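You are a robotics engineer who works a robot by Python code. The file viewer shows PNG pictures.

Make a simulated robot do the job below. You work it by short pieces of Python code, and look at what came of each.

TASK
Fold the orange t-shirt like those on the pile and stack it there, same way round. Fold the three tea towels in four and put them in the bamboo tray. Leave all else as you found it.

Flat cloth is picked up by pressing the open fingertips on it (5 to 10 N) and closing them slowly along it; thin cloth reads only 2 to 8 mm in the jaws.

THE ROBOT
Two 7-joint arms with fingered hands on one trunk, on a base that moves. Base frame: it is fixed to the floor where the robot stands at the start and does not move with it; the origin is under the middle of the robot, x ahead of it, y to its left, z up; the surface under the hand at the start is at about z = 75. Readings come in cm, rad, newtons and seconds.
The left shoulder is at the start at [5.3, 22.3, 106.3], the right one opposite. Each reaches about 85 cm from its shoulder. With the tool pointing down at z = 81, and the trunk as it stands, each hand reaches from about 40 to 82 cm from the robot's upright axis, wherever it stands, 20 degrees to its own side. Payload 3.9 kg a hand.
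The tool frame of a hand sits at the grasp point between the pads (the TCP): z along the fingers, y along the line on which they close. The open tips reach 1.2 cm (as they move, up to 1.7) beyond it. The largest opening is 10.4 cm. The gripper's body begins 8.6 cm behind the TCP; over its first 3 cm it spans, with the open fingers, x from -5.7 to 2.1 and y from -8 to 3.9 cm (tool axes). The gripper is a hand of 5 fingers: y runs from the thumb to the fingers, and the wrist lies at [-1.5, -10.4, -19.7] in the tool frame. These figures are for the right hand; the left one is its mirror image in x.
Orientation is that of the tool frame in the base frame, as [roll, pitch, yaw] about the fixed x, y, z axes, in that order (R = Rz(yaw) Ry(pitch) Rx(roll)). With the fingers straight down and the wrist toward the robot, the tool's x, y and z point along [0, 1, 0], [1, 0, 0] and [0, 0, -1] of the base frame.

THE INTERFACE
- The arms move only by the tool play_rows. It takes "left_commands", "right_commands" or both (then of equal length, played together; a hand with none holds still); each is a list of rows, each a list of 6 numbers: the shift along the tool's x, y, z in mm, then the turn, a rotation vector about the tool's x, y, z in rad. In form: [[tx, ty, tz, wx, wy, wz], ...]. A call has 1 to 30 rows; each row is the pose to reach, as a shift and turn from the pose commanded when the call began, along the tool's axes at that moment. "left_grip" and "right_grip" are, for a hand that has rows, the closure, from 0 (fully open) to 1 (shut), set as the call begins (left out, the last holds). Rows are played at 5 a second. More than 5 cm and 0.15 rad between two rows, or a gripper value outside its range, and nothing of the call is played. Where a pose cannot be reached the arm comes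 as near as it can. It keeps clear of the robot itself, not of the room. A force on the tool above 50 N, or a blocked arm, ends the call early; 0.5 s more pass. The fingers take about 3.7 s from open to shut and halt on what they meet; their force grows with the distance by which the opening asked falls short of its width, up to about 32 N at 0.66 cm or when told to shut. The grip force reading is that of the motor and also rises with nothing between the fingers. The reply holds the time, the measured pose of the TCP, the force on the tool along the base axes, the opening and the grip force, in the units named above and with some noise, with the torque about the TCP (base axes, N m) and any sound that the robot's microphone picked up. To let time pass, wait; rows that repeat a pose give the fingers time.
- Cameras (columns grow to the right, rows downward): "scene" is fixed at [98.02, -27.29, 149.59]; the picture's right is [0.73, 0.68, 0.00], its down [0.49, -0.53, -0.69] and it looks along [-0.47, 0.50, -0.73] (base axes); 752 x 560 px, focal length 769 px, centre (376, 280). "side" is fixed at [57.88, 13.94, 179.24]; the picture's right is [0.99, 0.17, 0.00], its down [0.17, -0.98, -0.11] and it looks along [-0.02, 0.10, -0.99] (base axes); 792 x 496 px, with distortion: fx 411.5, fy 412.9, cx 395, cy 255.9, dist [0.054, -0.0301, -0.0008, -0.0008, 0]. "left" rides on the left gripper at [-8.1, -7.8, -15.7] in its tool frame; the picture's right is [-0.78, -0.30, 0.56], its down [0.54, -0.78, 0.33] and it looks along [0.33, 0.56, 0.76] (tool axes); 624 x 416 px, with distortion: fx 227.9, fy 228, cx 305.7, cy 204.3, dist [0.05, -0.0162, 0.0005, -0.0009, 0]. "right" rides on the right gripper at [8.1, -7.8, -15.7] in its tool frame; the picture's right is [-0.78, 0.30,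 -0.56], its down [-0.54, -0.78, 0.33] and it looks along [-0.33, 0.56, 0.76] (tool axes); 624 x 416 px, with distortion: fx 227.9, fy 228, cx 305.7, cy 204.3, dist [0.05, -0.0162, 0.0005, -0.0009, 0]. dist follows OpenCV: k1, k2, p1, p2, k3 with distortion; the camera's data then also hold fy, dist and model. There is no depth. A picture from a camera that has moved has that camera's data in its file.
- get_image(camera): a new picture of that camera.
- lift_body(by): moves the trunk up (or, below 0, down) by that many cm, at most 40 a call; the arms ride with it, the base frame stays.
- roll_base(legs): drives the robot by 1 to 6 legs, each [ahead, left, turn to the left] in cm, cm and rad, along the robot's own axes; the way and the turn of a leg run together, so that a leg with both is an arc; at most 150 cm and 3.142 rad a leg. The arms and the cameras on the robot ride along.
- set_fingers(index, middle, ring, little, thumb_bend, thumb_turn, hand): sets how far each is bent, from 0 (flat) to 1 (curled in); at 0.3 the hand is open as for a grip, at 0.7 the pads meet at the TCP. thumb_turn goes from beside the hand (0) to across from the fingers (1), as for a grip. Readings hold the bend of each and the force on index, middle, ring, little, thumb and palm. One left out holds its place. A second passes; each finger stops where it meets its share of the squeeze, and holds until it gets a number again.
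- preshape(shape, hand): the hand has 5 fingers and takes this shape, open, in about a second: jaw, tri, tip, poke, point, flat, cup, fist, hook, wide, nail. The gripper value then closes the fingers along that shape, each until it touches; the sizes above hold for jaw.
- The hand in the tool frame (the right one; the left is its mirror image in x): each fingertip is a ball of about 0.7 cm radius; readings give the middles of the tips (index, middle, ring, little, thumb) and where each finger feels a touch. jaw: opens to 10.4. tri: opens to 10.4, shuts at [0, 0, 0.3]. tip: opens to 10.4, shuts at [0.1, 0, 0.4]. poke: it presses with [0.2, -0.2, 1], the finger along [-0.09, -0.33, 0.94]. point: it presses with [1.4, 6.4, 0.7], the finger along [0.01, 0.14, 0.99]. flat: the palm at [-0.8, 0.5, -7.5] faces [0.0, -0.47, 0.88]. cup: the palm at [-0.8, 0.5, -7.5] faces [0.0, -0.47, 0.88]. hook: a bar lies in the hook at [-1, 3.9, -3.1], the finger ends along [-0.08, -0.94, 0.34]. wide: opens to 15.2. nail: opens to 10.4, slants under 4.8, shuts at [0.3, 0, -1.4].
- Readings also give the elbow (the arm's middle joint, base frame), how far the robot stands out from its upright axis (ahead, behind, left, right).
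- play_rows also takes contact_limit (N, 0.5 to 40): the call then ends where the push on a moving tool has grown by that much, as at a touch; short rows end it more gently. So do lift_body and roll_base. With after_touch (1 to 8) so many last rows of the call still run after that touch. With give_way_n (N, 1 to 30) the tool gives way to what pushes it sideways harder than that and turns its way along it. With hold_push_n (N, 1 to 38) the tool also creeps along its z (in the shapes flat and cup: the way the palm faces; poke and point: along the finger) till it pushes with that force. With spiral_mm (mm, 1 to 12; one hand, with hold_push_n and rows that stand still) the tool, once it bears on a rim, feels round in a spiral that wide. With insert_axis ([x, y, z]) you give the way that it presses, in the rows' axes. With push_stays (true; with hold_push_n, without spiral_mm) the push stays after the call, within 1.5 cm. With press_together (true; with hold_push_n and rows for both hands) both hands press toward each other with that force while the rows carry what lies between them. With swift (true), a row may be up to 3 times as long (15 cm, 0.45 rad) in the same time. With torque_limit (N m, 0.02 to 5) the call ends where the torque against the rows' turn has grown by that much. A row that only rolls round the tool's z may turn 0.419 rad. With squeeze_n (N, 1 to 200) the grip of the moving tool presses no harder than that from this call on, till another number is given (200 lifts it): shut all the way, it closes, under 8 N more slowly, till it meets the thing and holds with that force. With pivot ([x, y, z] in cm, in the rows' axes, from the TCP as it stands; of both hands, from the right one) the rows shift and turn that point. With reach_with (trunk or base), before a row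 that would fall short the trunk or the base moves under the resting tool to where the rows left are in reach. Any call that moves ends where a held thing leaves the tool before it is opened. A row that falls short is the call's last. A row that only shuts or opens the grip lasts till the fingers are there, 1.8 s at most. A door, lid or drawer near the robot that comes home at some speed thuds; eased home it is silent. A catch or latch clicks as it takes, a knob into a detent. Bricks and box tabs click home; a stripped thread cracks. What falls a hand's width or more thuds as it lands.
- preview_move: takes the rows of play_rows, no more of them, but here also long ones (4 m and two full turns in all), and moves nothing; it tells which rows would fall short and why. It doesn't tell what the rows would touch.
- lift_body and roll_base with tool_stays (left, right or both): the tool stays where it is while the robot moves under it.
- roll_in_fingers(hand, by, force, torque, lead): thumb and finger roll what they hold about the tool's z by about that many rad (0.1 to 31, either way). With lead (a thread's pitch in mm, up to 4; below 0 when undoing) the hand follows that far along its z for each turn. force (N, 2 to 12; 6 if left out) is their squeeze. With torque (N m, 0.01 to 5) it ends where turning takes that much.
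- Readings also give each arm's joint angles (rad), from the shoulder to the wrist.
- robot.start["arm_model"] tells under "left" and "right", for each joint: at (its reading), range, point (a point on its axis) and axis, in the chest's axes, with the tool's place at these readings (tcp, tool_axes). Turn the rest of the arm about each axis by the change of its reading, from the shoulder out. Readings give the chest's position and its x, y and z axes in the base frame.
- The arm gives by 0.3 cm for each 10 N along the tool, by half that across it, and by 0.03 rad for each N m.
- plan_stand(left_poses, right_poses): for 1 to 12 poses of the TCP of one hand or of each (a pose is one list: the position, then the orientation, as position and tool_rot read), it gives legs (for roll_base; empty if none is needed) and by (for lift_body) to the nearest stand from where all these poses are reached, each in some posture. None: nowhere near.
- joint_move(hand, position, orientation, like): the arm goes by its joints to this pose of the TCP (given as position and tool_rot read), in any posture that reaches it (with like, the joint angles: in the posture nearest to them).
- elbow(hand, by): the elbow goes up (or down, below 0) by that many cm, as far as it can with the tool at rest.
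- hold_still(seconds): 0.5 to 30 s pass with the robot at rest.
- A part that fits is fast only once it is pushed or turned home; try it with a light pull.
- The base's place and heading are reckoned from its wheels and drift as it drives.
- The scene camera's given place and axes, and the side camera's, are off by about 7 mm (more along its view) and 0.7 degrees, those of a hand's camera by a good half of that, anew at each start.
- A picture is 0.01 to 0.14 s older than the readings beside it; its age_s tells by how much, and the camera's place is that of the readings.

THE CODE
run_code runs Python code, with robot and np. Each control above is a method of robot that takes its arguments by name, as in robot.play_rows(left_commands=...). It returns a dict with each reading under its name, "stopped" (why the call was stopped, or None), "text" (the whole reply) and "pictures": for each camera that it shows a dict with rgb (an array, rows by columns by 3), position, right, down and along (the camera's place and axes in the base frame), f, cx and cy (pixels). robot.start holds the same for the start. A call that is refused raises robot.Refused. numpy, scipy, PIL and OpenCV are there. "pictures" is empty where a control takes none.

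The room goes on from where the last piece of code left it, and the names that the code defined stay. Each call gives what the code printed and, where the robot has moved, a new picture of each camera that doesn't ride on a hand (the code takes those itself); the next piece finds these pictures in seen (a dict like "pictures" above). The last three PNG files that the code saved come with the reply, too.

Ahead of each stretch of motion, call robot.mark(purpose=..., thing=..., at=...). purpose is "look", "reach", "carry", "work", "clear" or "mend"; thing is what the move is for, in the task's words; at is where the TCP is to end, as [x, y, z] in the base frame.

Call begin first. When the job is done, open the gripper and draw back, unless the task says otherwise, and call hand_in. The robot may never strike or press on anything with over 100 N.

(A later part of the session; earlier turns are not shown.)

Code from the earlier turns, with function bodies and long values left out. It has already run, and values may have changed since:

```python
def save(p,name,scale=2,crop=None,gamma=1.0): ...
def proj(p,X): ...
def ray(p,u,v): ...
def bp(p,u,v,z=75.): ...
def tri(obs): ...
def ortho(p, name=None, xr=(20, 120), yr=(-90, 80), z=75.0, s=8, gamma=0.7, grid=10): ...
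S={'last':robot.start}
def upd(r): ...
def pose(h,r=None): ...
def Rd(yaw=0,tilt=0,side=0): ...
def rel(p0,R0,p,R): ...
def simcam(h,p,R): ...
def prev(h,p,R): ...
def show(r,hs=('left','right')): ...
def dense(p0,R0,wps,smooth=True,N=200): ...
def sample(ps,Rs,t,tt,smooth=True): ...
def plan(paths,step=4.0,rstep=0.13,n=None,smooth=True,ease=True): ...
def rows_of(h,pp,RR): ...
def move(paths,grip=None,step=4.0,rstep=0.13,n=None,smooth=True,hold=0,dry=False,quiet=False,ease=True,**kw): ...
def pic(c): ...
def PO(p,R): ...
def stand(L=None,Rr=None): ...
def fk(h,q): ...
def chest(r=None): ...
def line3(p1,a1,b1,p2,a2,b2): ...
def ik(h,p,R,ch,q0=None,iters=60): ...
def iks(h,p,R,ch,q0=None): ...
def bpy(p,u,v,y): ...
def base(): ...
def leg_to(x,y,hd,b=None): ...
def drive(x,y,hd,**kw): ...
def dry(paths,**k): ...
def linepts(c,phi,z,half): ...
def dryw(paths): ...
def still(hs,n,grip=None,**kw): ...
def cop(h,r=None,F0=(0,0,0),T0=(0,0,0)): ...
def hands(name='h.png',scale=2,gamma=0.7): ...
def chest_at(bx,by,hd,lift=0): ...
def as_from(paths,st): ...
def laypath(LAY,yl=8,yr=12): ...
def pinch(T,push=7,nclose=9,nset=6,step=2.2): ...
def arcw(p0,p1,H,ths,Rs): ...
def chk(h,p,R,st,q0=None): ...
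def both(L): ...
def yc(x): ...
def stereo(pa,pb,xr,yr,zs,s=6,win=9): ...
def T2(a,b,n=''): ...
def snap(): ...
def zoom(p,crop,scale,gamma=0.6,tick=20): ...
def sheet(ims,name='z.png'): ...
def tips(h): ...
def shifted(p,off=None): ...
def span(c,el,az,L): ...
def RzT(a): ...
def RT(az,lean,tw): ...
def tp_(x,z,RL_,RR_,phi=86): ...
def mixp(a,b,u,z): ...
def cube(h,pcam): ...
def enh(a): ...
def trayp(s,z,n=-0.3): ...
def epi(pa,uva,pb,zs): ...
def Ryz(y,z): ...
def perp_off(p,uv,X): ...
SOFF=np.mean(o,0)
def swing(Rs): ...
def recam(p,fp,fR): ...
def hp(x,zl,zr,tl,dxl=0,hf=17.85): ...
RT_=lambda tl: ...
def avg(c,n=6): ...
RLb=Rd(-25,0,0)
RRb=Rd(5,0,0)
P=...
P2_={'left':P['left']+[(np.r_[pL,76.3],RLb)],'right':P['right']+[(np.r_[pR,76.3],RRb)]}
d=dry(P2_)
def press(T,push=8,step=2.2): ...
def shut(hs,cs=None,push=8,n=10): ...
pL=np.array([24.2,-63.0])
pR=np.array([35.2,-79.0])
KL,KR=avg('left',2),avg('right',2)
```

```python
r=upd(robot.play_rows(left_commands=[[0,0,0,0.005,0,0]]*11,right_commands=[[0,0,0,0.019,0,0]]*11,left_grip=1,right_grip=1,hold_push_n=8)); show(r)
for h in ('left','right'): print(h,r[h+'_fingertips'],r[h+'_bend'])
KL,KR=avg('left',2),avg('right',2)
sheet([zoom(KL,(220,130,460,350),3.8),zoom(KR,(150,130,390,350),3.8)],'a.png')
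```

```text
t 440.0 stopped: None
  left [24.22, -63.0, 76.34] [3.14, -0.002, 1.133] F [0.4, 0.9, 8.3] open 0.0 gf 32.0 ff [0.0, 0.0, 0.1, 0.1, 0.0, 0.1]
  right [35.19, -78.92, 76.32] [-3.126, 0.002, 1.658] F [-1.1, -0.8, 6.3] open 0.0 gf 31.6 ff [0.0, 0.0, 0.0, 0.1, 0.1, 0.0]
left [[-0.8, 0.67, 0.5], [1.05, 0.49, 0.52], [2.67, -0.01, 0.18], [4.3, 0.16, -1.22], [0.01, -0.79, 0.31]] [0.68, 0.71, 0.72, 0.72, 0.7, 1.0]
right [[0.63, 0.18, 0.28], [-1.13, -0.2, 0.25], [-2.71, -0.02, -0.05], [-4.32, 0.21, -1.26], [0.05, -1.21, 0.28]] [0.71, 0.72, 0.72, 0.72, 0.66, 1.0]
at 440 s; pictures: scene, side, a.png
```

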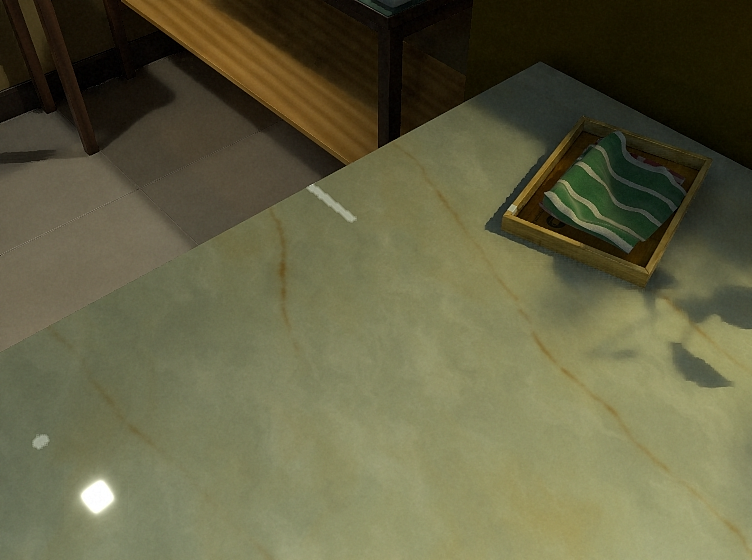

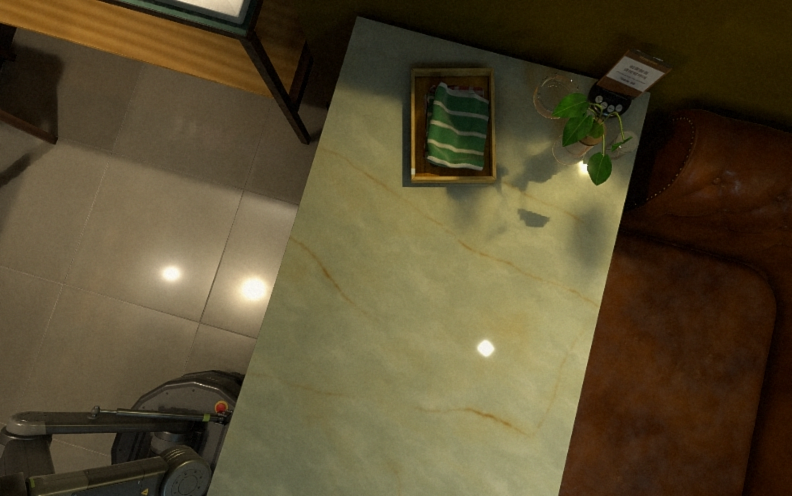

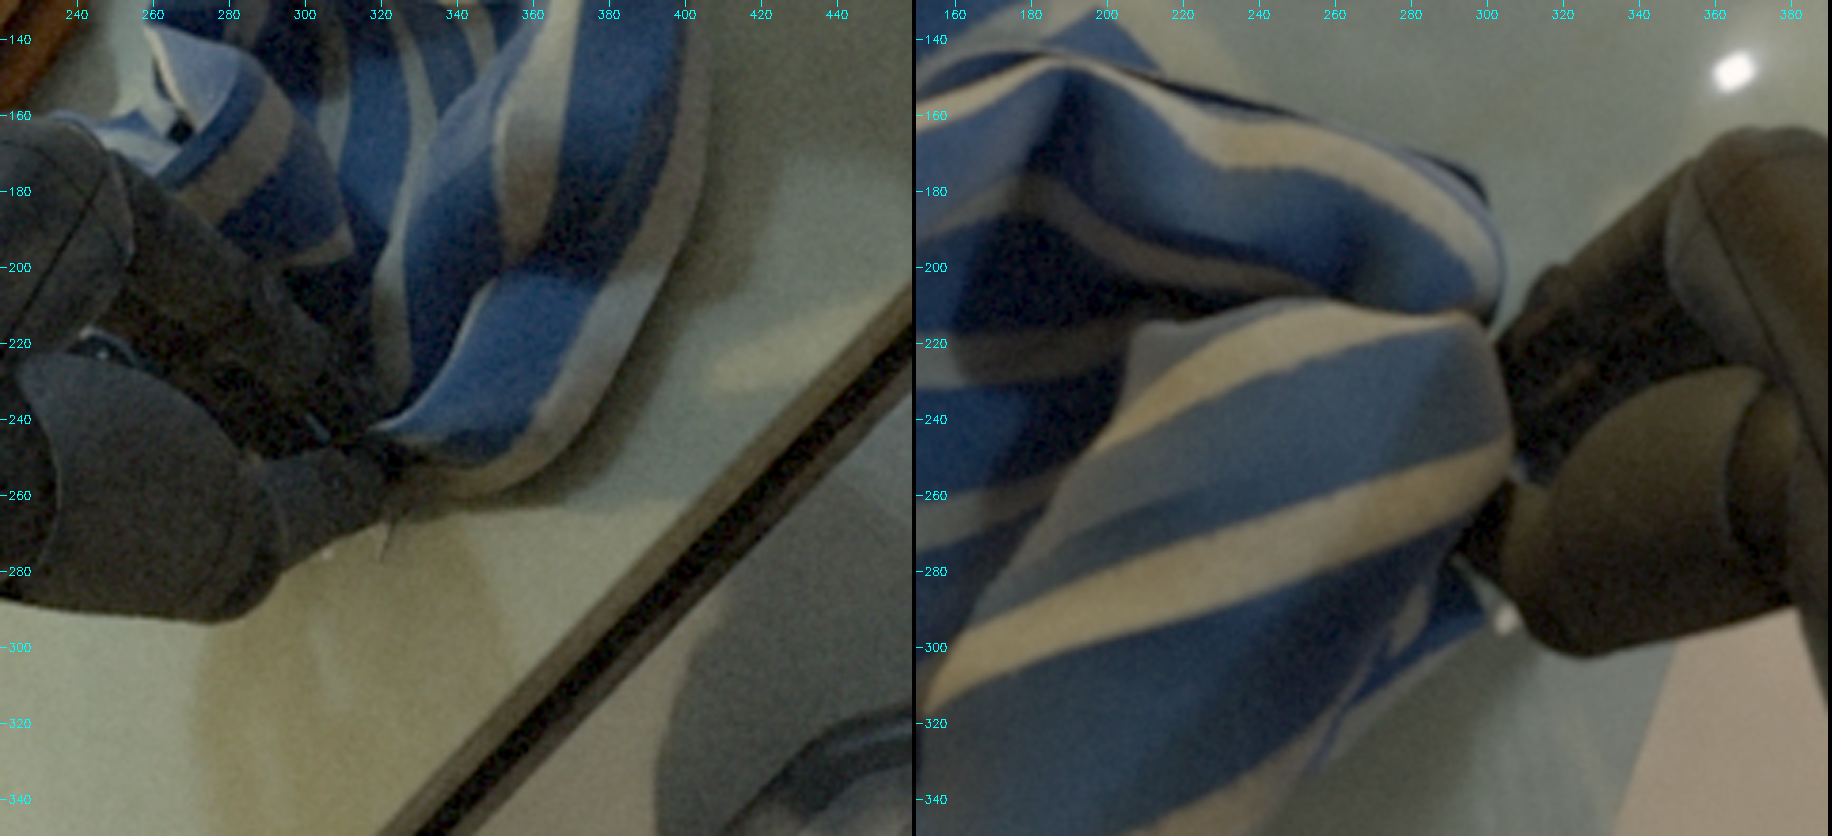

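```python
W=[((np.array([25.5,-60.5,81.]),Rd(-28,0,0)),(np.array([36.3,-82.5,79.5]),Rd(3,0,0))),
   ((np.array([30.5,-54.5,94.]),Rd(-40,0,0)),(np.array([38,-83.3,93.5]),Rd(-5,0,0))),
   ((np.array([34,-51.5,109.]),Rd(-50,0,0)),(np.array([39.5,-83,109.]),Rd(-12,0,0)))]
d=dry(both(W),step=3); print(d)
if 'every' in d:
    robot.mark(purpose='work',thing='blue tea towel, spread it',at=[39.5,-83,109])
    r=move(both(W),step=3,hold=2)
    KL,KR=avg('left',2),avg('right',2)
    sheet([zoom(KL,(220,20,624,416),2.2),zoom(KR,(0,20,404,416),2.2)],'a.png')
```

```text
[15] every row is in reach
t 444.0 stopped: None
  left [34.1, -51.48, 108.58] [-3.14, 0.005, 0.702] F [0.5, -0.5, 0.2] open 0.0 gf 31.7 ff [0.0, 0.0, 0.0, 0.0, 0.0, 0.0]
  right [39.62, -83.06, 108.63] [-3.138, 0.002, 1.365] F [-0.1, 0.0, -0.8] open 0.0 gf 31.9 ff [0.1, 0.0, 0.0, 0.0, 0.1, 0.0]
at 445 s; pictures: scene, side, a.png
```

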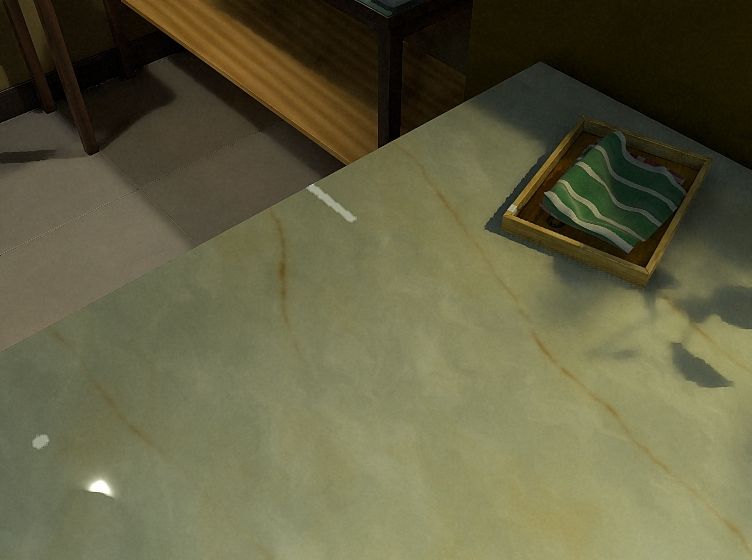

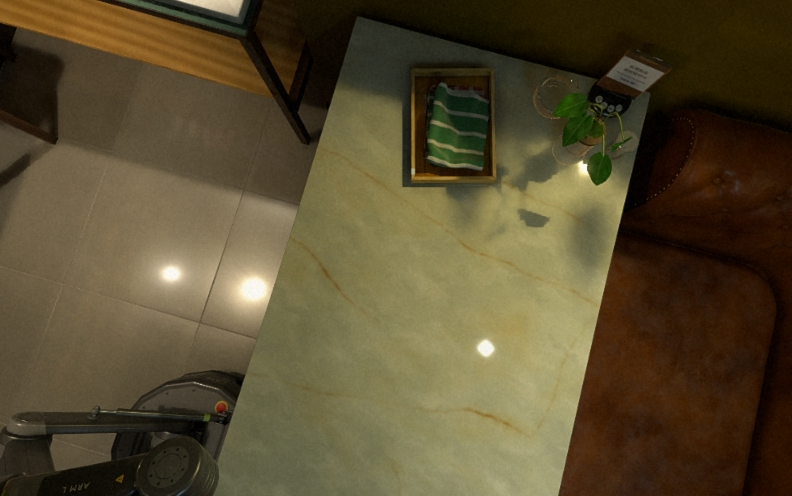

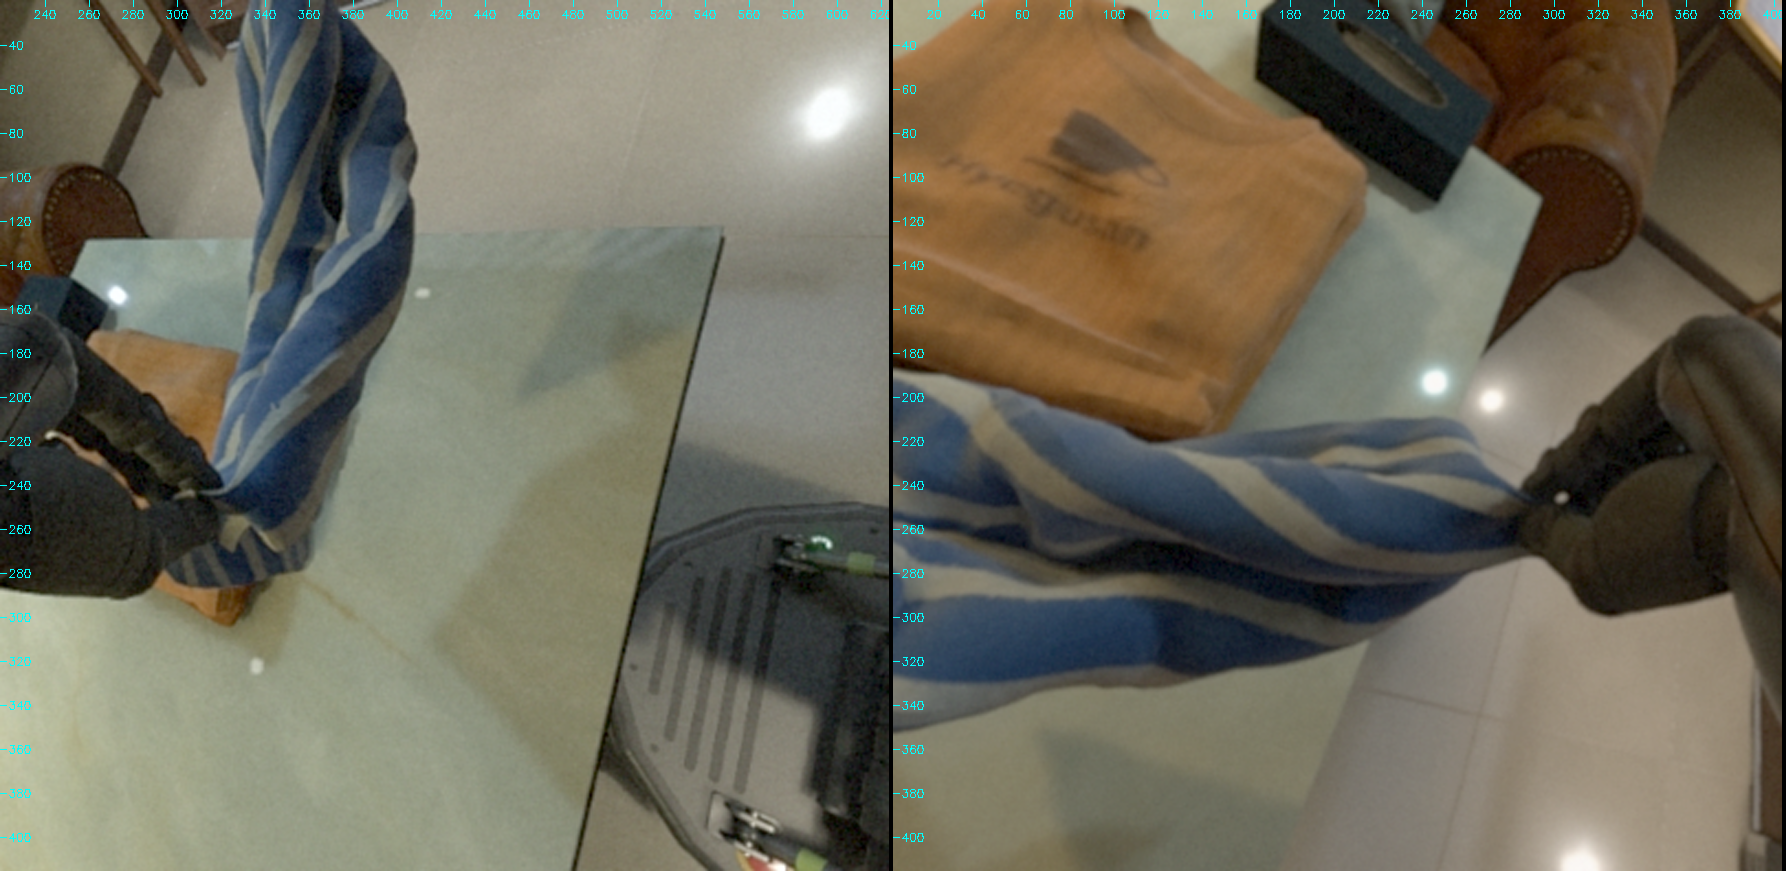

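```python
robot.mark(purpose='carry',thing='blue tea towel to the free middle of the table',at=[47,-17,109])
drive(1,14,-5)
K=snap()
sheet([zoom(K['scene'],(0,0,380,400),2.4),zoom(K['side'],(220,200,480,496),3.2)],'a.png')
KL,KR=avg('left',2),avg('right',2)
sheet([zoom(KL,(220,0,520,330),2.8),zoom(KR,(0,130,404,416),2.6)],'b.png')
```

```text
t 449.0 stopped: None
  left [42.43, 13.75, 108.55] [-3.14, 0.005, 0.698] F [0.4, -0.3, 0.0] open 0.0 gf 31.9 ff [0.0, 0.0, 0.1, 0.0, 0.0, 0.0]
  right [47.84, -17.87, 108.61] [-3.138, 0.002, 1.361] F [-0.1, 0.1, -0.7] open 0.0 gf 32.8 ff [0.0, 0.1, 0.0, 0.1, 0.2, 0.0]
  base [1.08, 13.48, -0.086] chest [0.25, 13.48, 113.96]
at 450 s; pictures: scene, side, a.png, b.png
```

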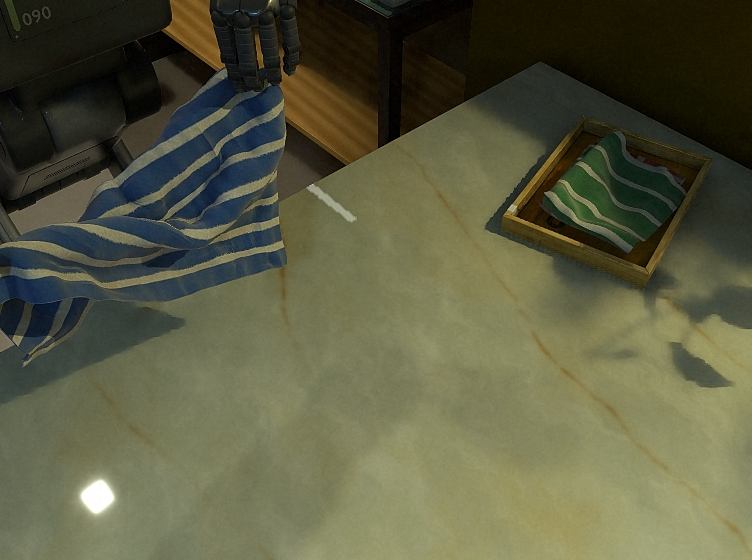

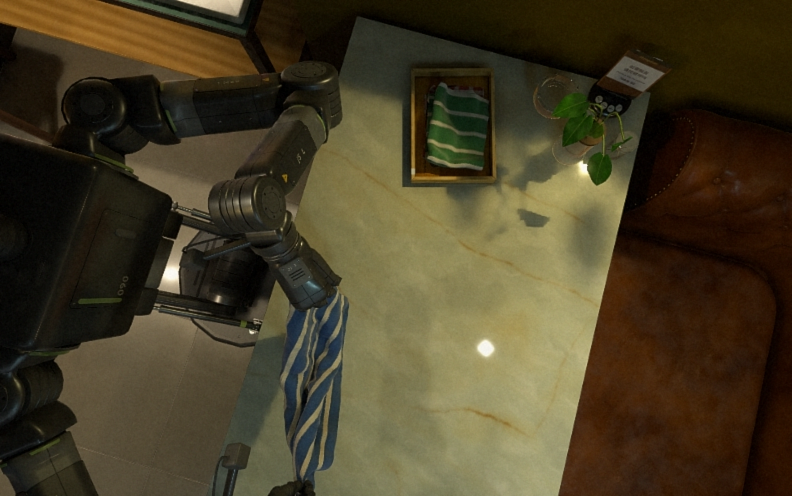

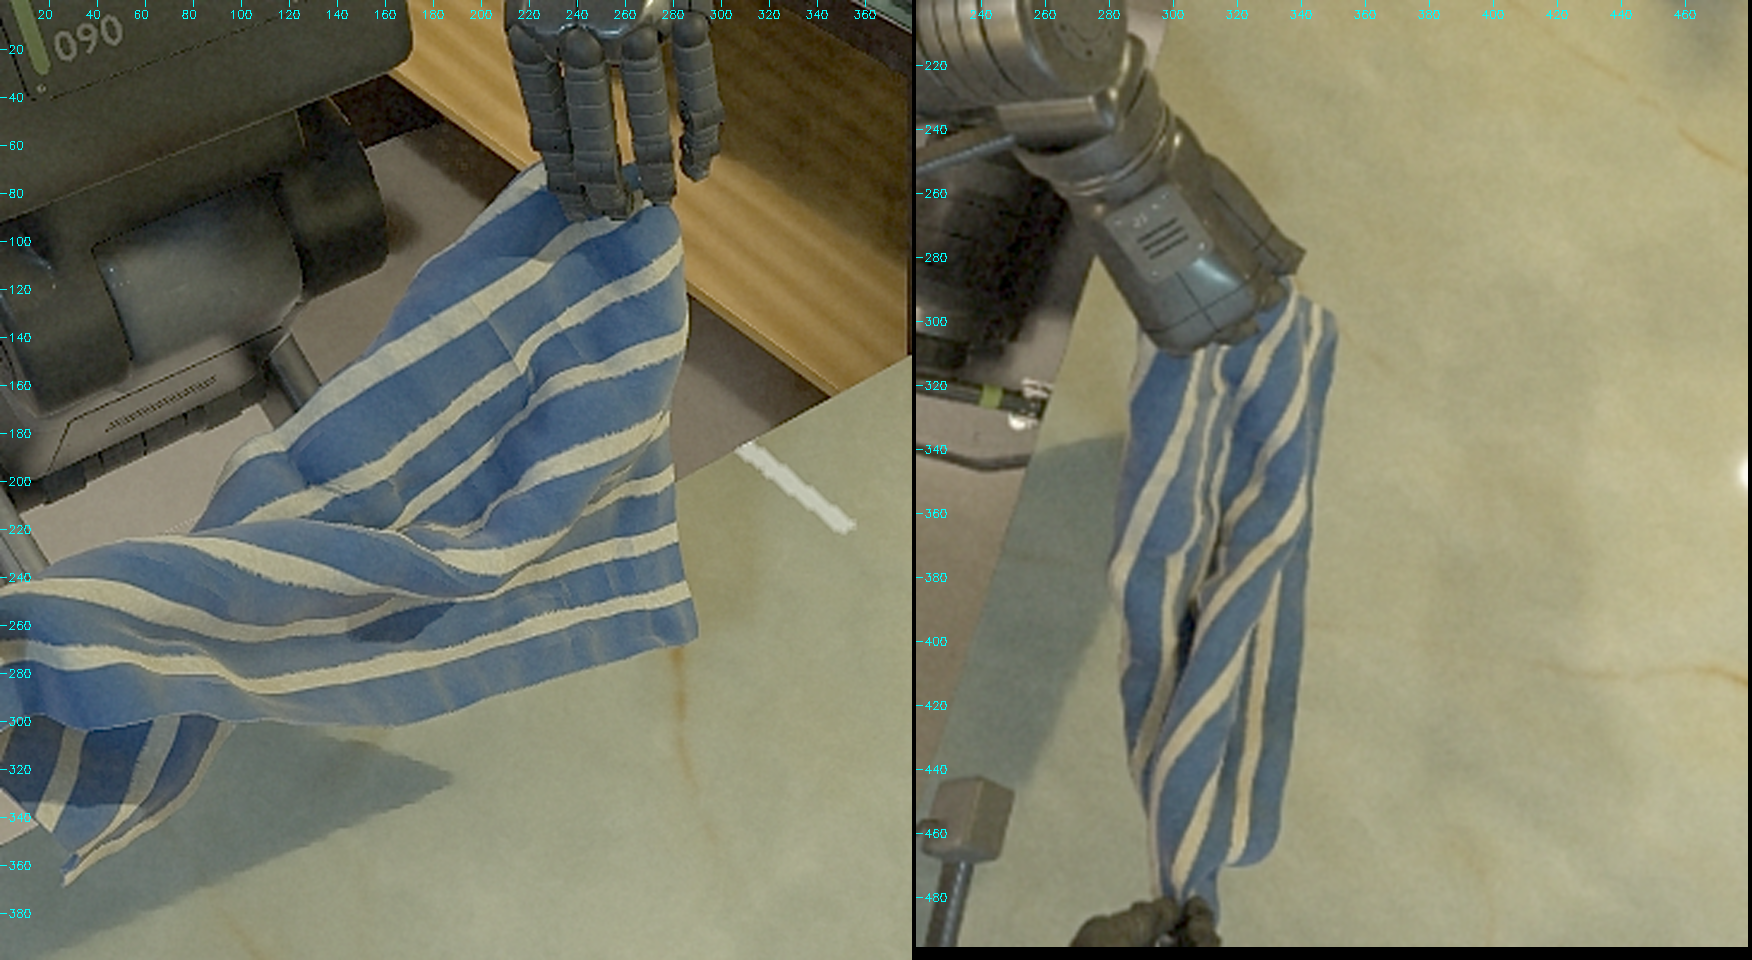

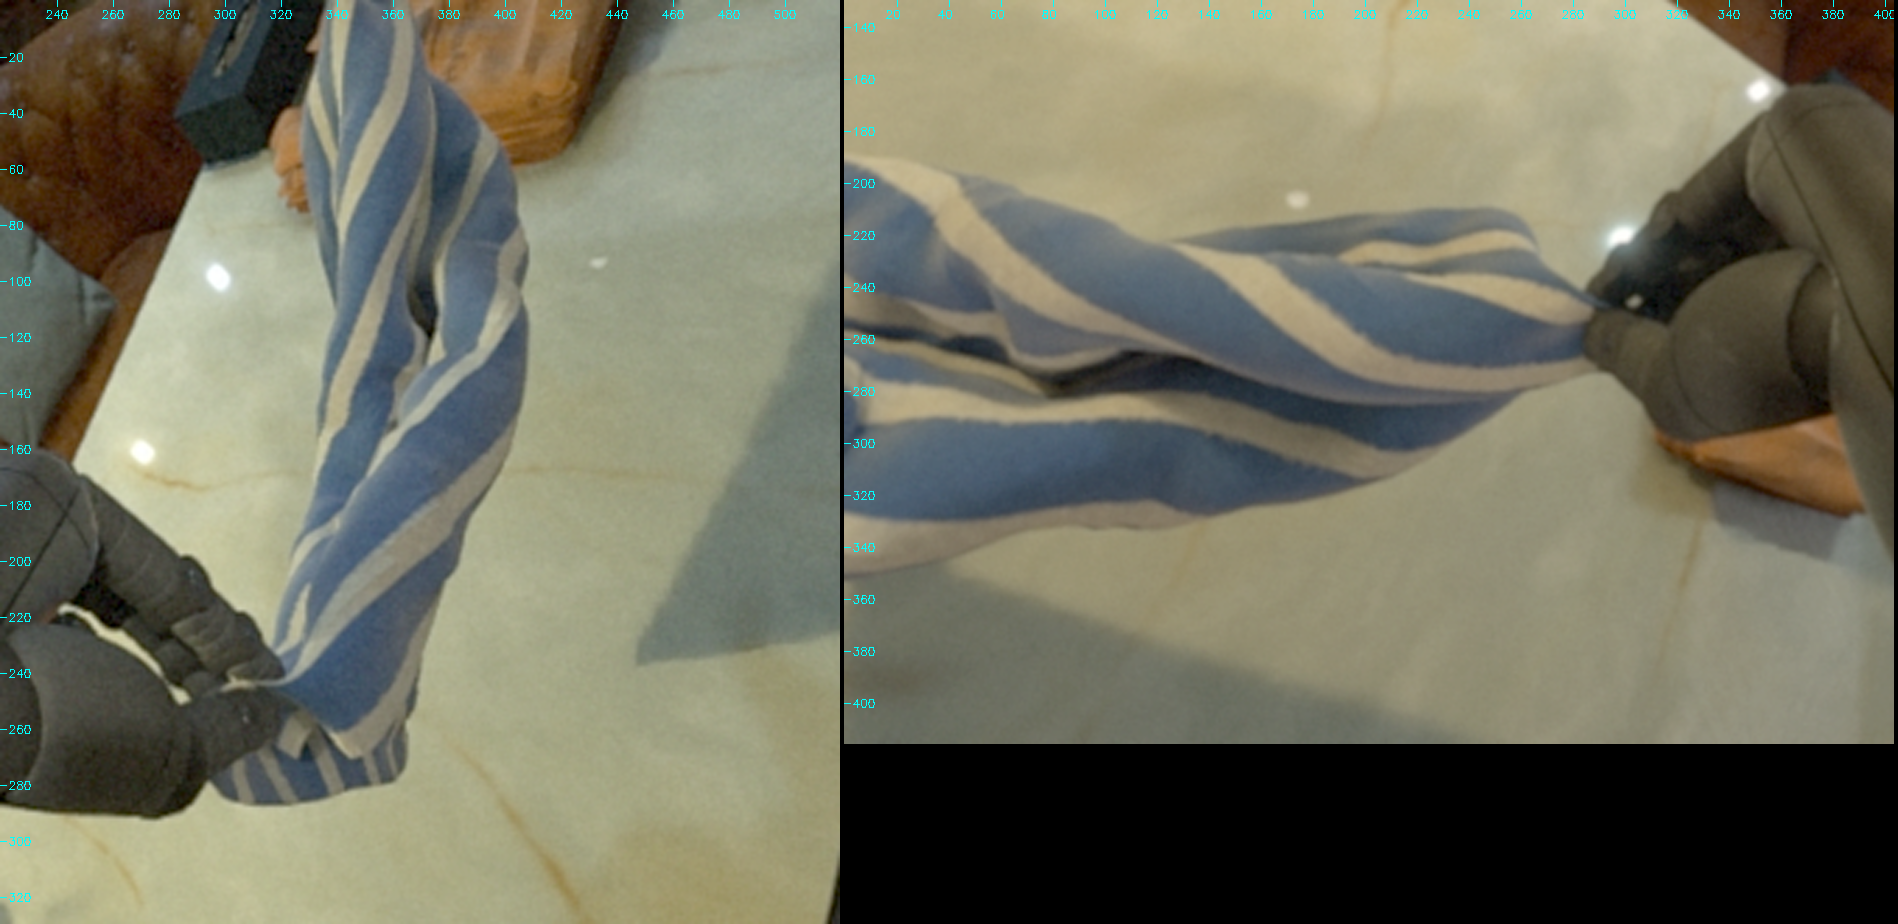

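```python
W=[]
for c,z,az,L_ in [((53,3),107.5,101,36),((61,8),104.5,101,39.8)]:
    l,r_=span((*c,z),0,az,L_); W.append(((l,Rd(-50,0,0)),(r_,Rd(-12,0,0))))
d=dry(both(W),step=2.6); print(d)
if 'every' in d:
    robot.mark(purpose='work',thing='blue tea towel, lay it out',at=list(W[-1][1][0].round(1)))
    r=move(both(W),step=2.6,hold=3)
    K=snap()
    sheet([zoom(K['scene'],(40,100,520,560),2.2),zoom(K['side'],(300,180,520,480),3.2)],'a.png')
    sheet([zoom(K['left'],(220,0,520,330),2.8),zoom(K['right'],(0,130,404,416),2.6)],'b.png')
```

```text
[10] every row is in reach
t 453.6 stopped: None
  left [57.11, 27.47, 104.5] [3.136, -0.002, 0.698] F [0.6, -0.6, 0.1] open 0.0 gf 31.9 ff [0.0, 0.1, 0.1, 0.0, 0.0, 0.1]
  right [64.78, -11.51, 104.48] [-3.138, 0.002, 1.361] F [-0.4, 0.2, -0.4] open 0.0 gf 32.5 ff [0.0, 0.1, 0.0, 0.1, 0.0, 0.1]
at 454 s; pictures: scene, side, a.png, b.png
```

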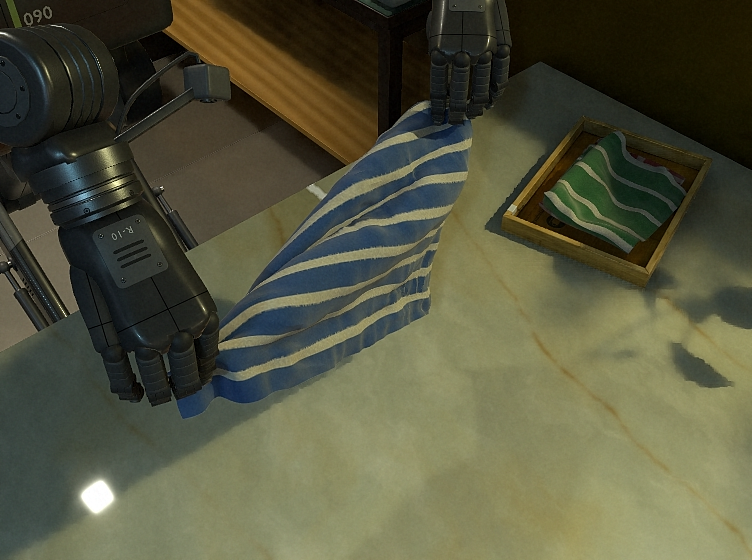

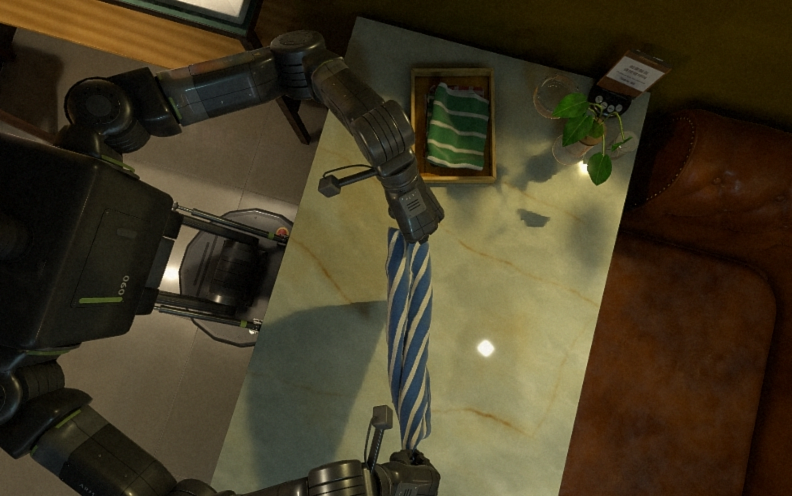

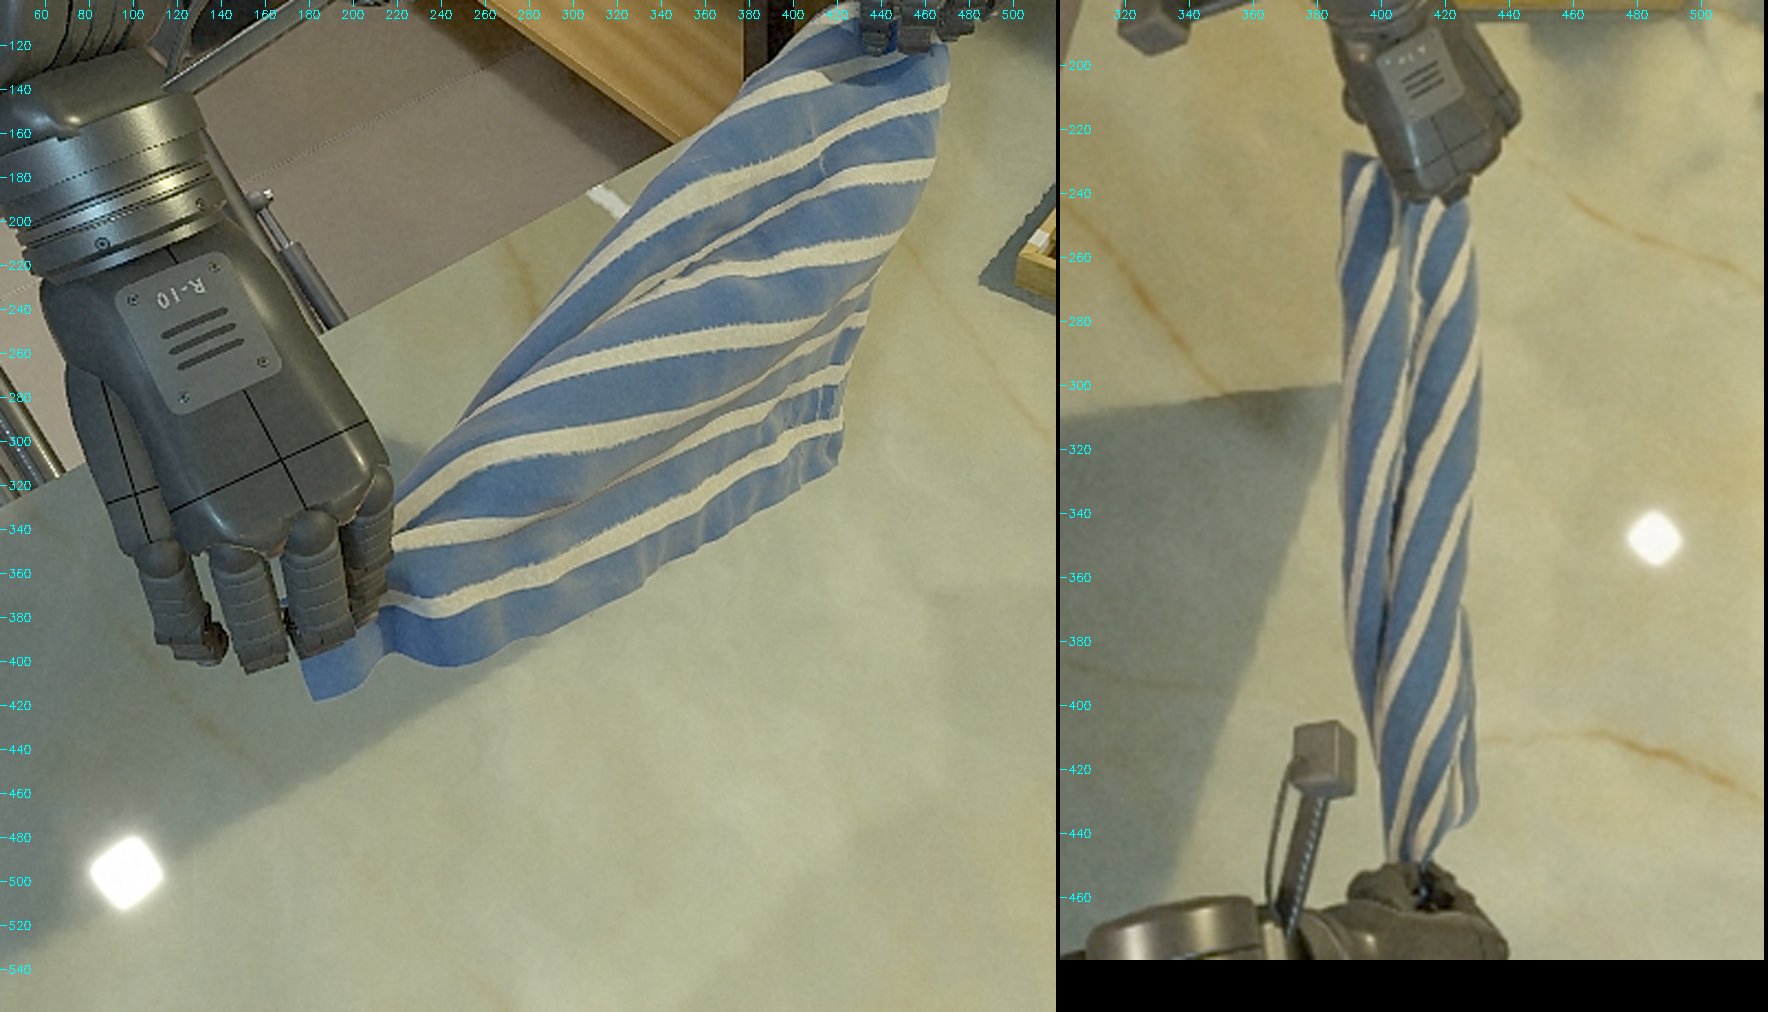

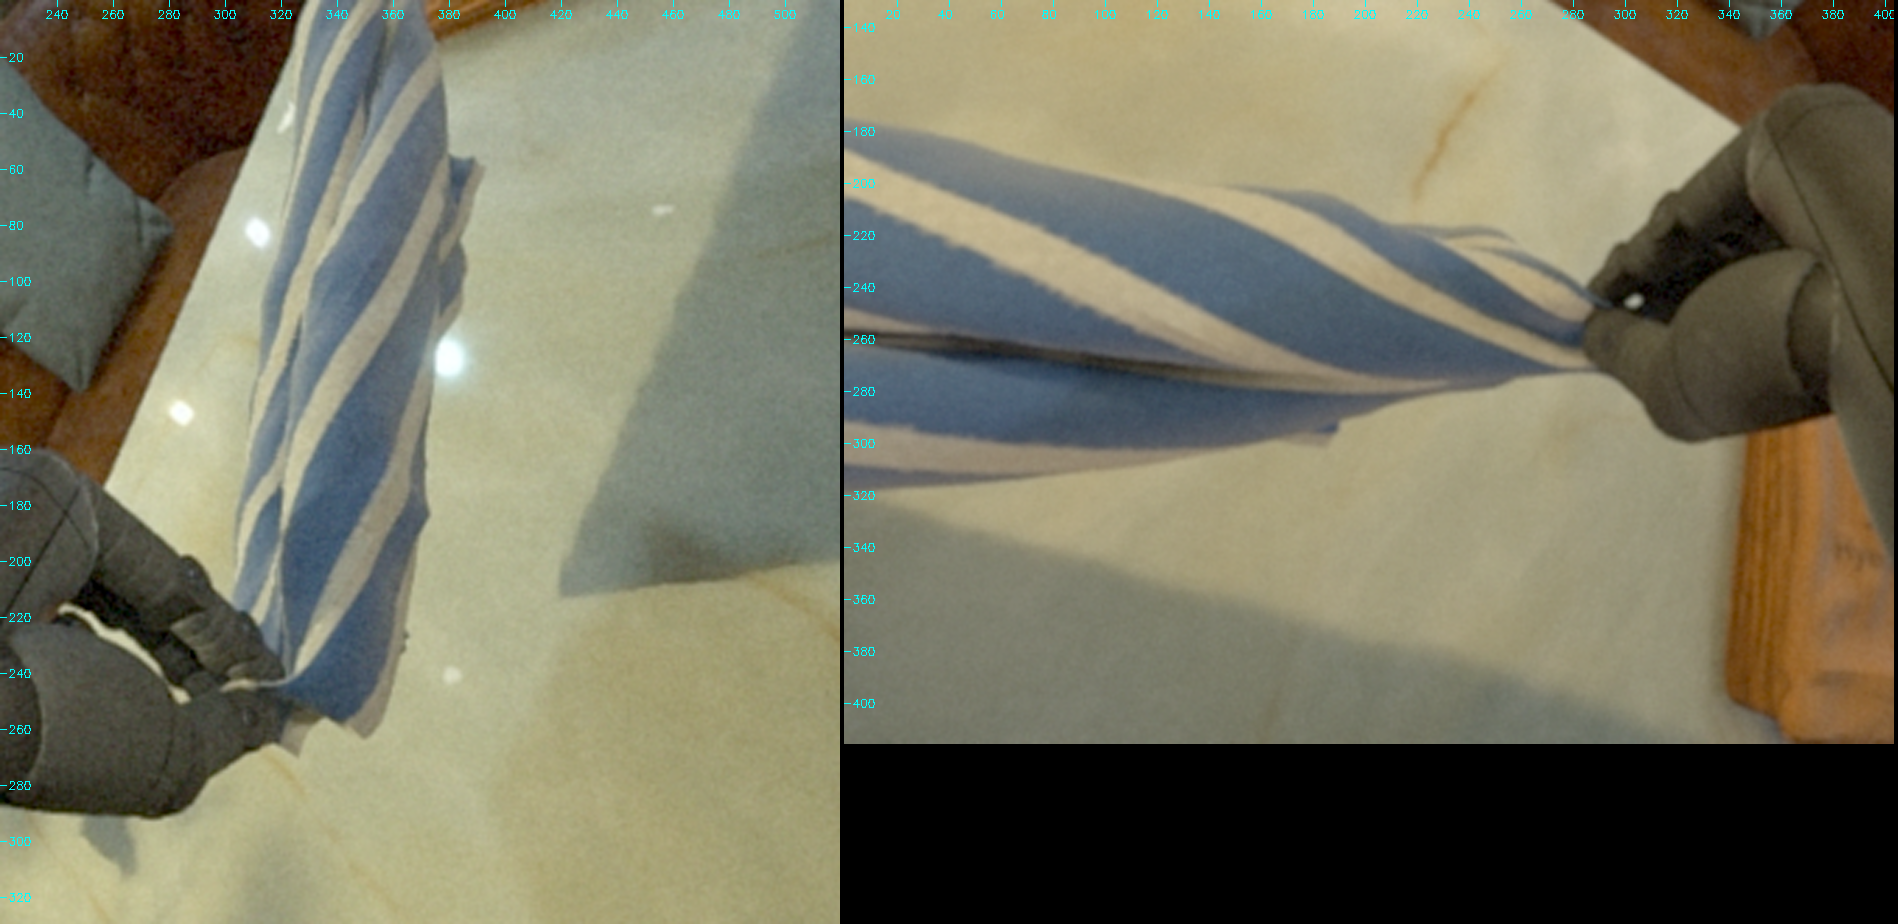

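```python
sc=shifted(K['scene'],SOFF)
Qh=T2((sc,424,312),(K['left'],366,226),'Q'); Wh=T2((K['left'],392,59),(K['right'],188,301),'W')
hang=104.5-Qh[2]; print(hang)
if 19<hang<26.5:
    z0=75+hang; LY=[]
    for c,z,tl in [((59.8,7.8),z0+0.3,0),((54,6.8),z0-4.5,-4),((46.5,5.5),z0-12.5,-8),((40.5,4.5),79.0,-10)]:
        l,r_=span((*c,z),0,100,39.8); LY.append(((l,Rd(-50,0,tl*0.7)),(r_,Rd(-12,tl*0.5,0))))
    d=dry(both(LY),step=2.7); print(d)
    if 'every' in d:
        move(both(LY),step=2.7)
        K=snap(); sd=shifted(K['side'],np.array([-0.3,0.3,0])); sc=shifted(K['scene'],SOFF)
        sheet([ortho(sd,None,(30,70),(-20,32),75.3,17,grid=4),ortho(sc,None,(30,70),(-20,32),75.3,17,grid=4)],'a.png')
```

```text
Q [61.9 20.2 82.1] [array([ 1.8, -0.2]), array([ 1. , -0.6])]
W [60.1 -6.2 91.4] [array([ 1.3, -0.8]), array([-0.2, -2. ])]
22.362519818805893
[17] every row is in reach
t 459.8 stopped: None
  left [36.9, 24.2, 79.08] [-3.136, 0.127, 0.699] F [0.8, -1.1, -0.3] open 0.0 gf 31.8 ff [0.1, 0.1, 0.0, 0.1, 0.0, 0.0]
  right [44.07, -15.08, 78.98] [-3.061, 0.0, 1.361] F [-0.2, 0.2, -0.2] open 0.0 gf 31.5 ff [0.0, 0.1, 0.0, 0.1, 0.0, 0.0]
at 460 s; pictures: scene, side, a.png
```

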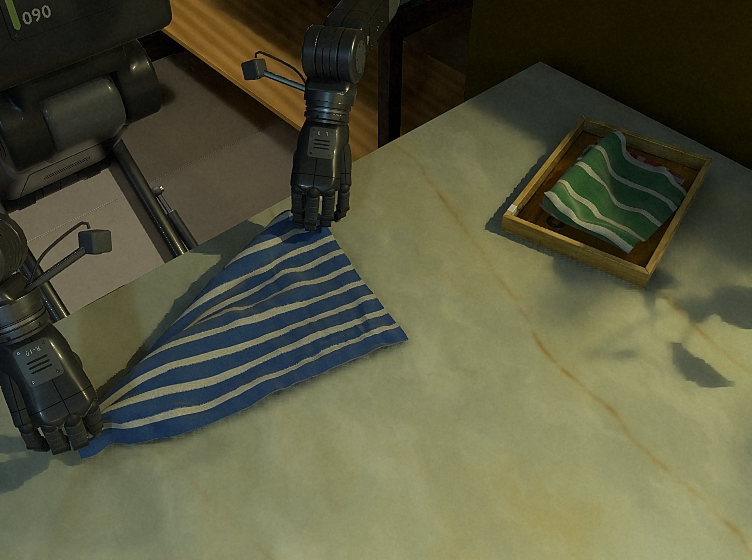

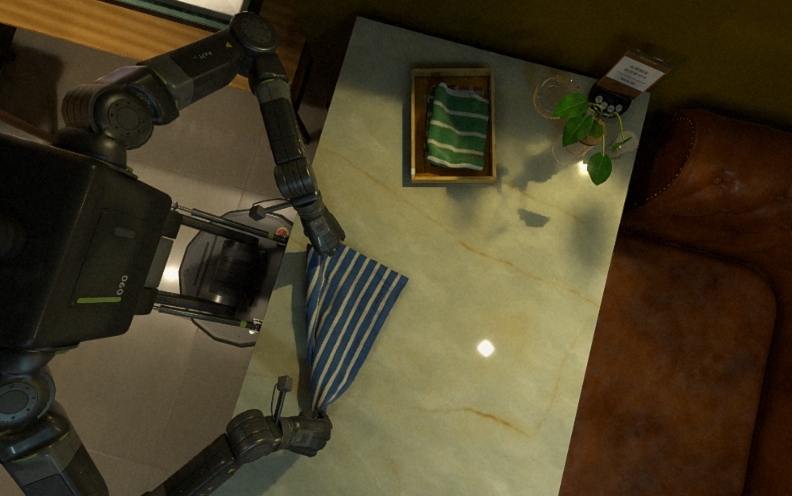

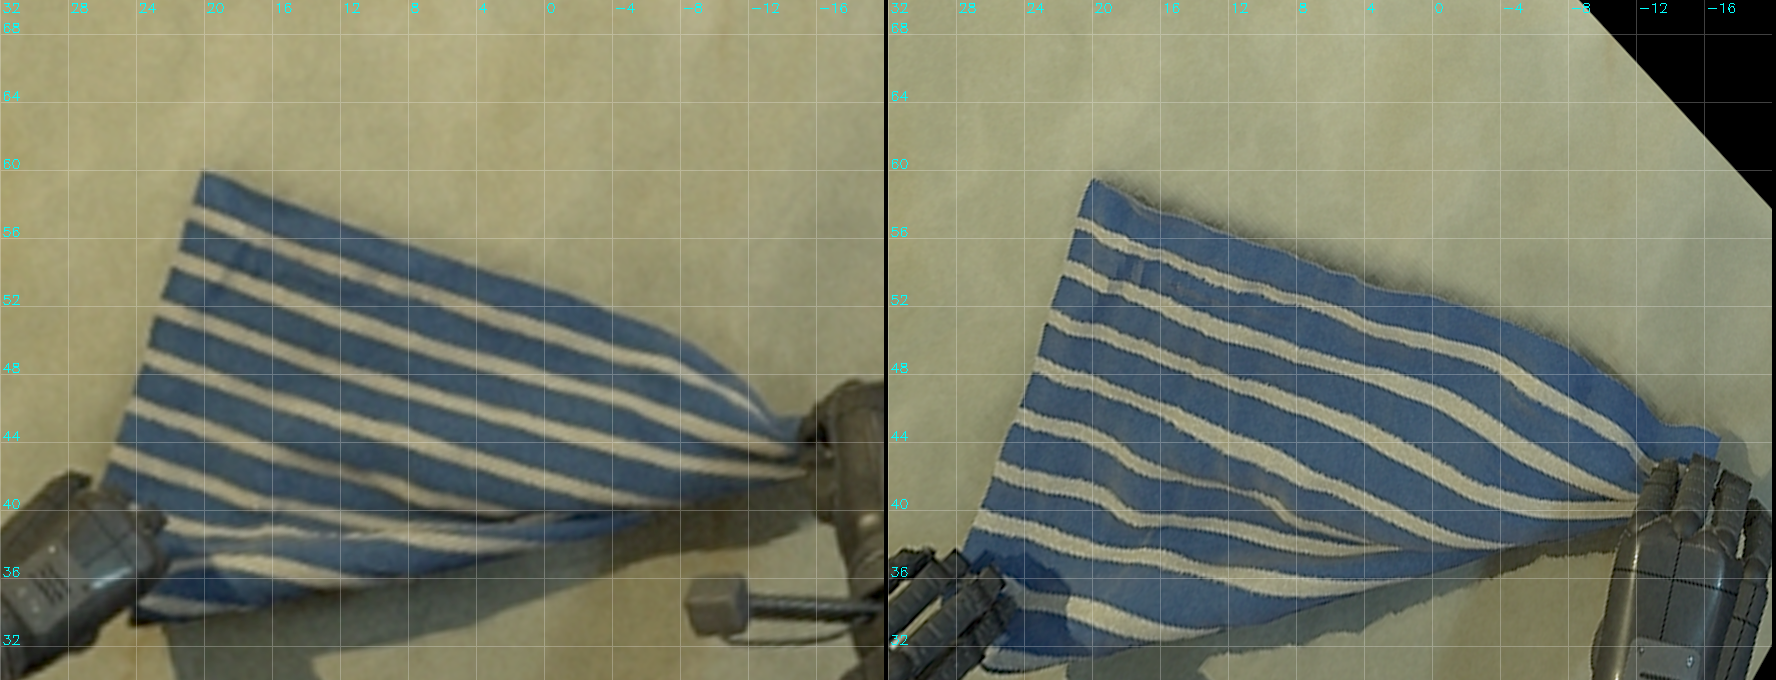

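```python
KL,KR=avg('left',4),avg('right',4); KS=avg('scene',4)
print(proj(KL,pose('right')[0]))
sheet([zoom(KR,(180,170,400,340),4.4),zoom(KS,(0,360,160,500),5.3)],'a.png')
save(KL['rgb'],'b.png',2.5,gamma=0.7)
print(S['last']['right_fingertips'])
```

```text
[350.28315547 -26.82646254]
[[0.54, 0.19, 0.4], [-1.14, -0.15, 0.4], [-2.71, -0.02, -0.05], [-4.32, 0.21, -1.26], [-0.01, -0.98, 0.21]]
at 460 s; pictures: a.png, b.png
```

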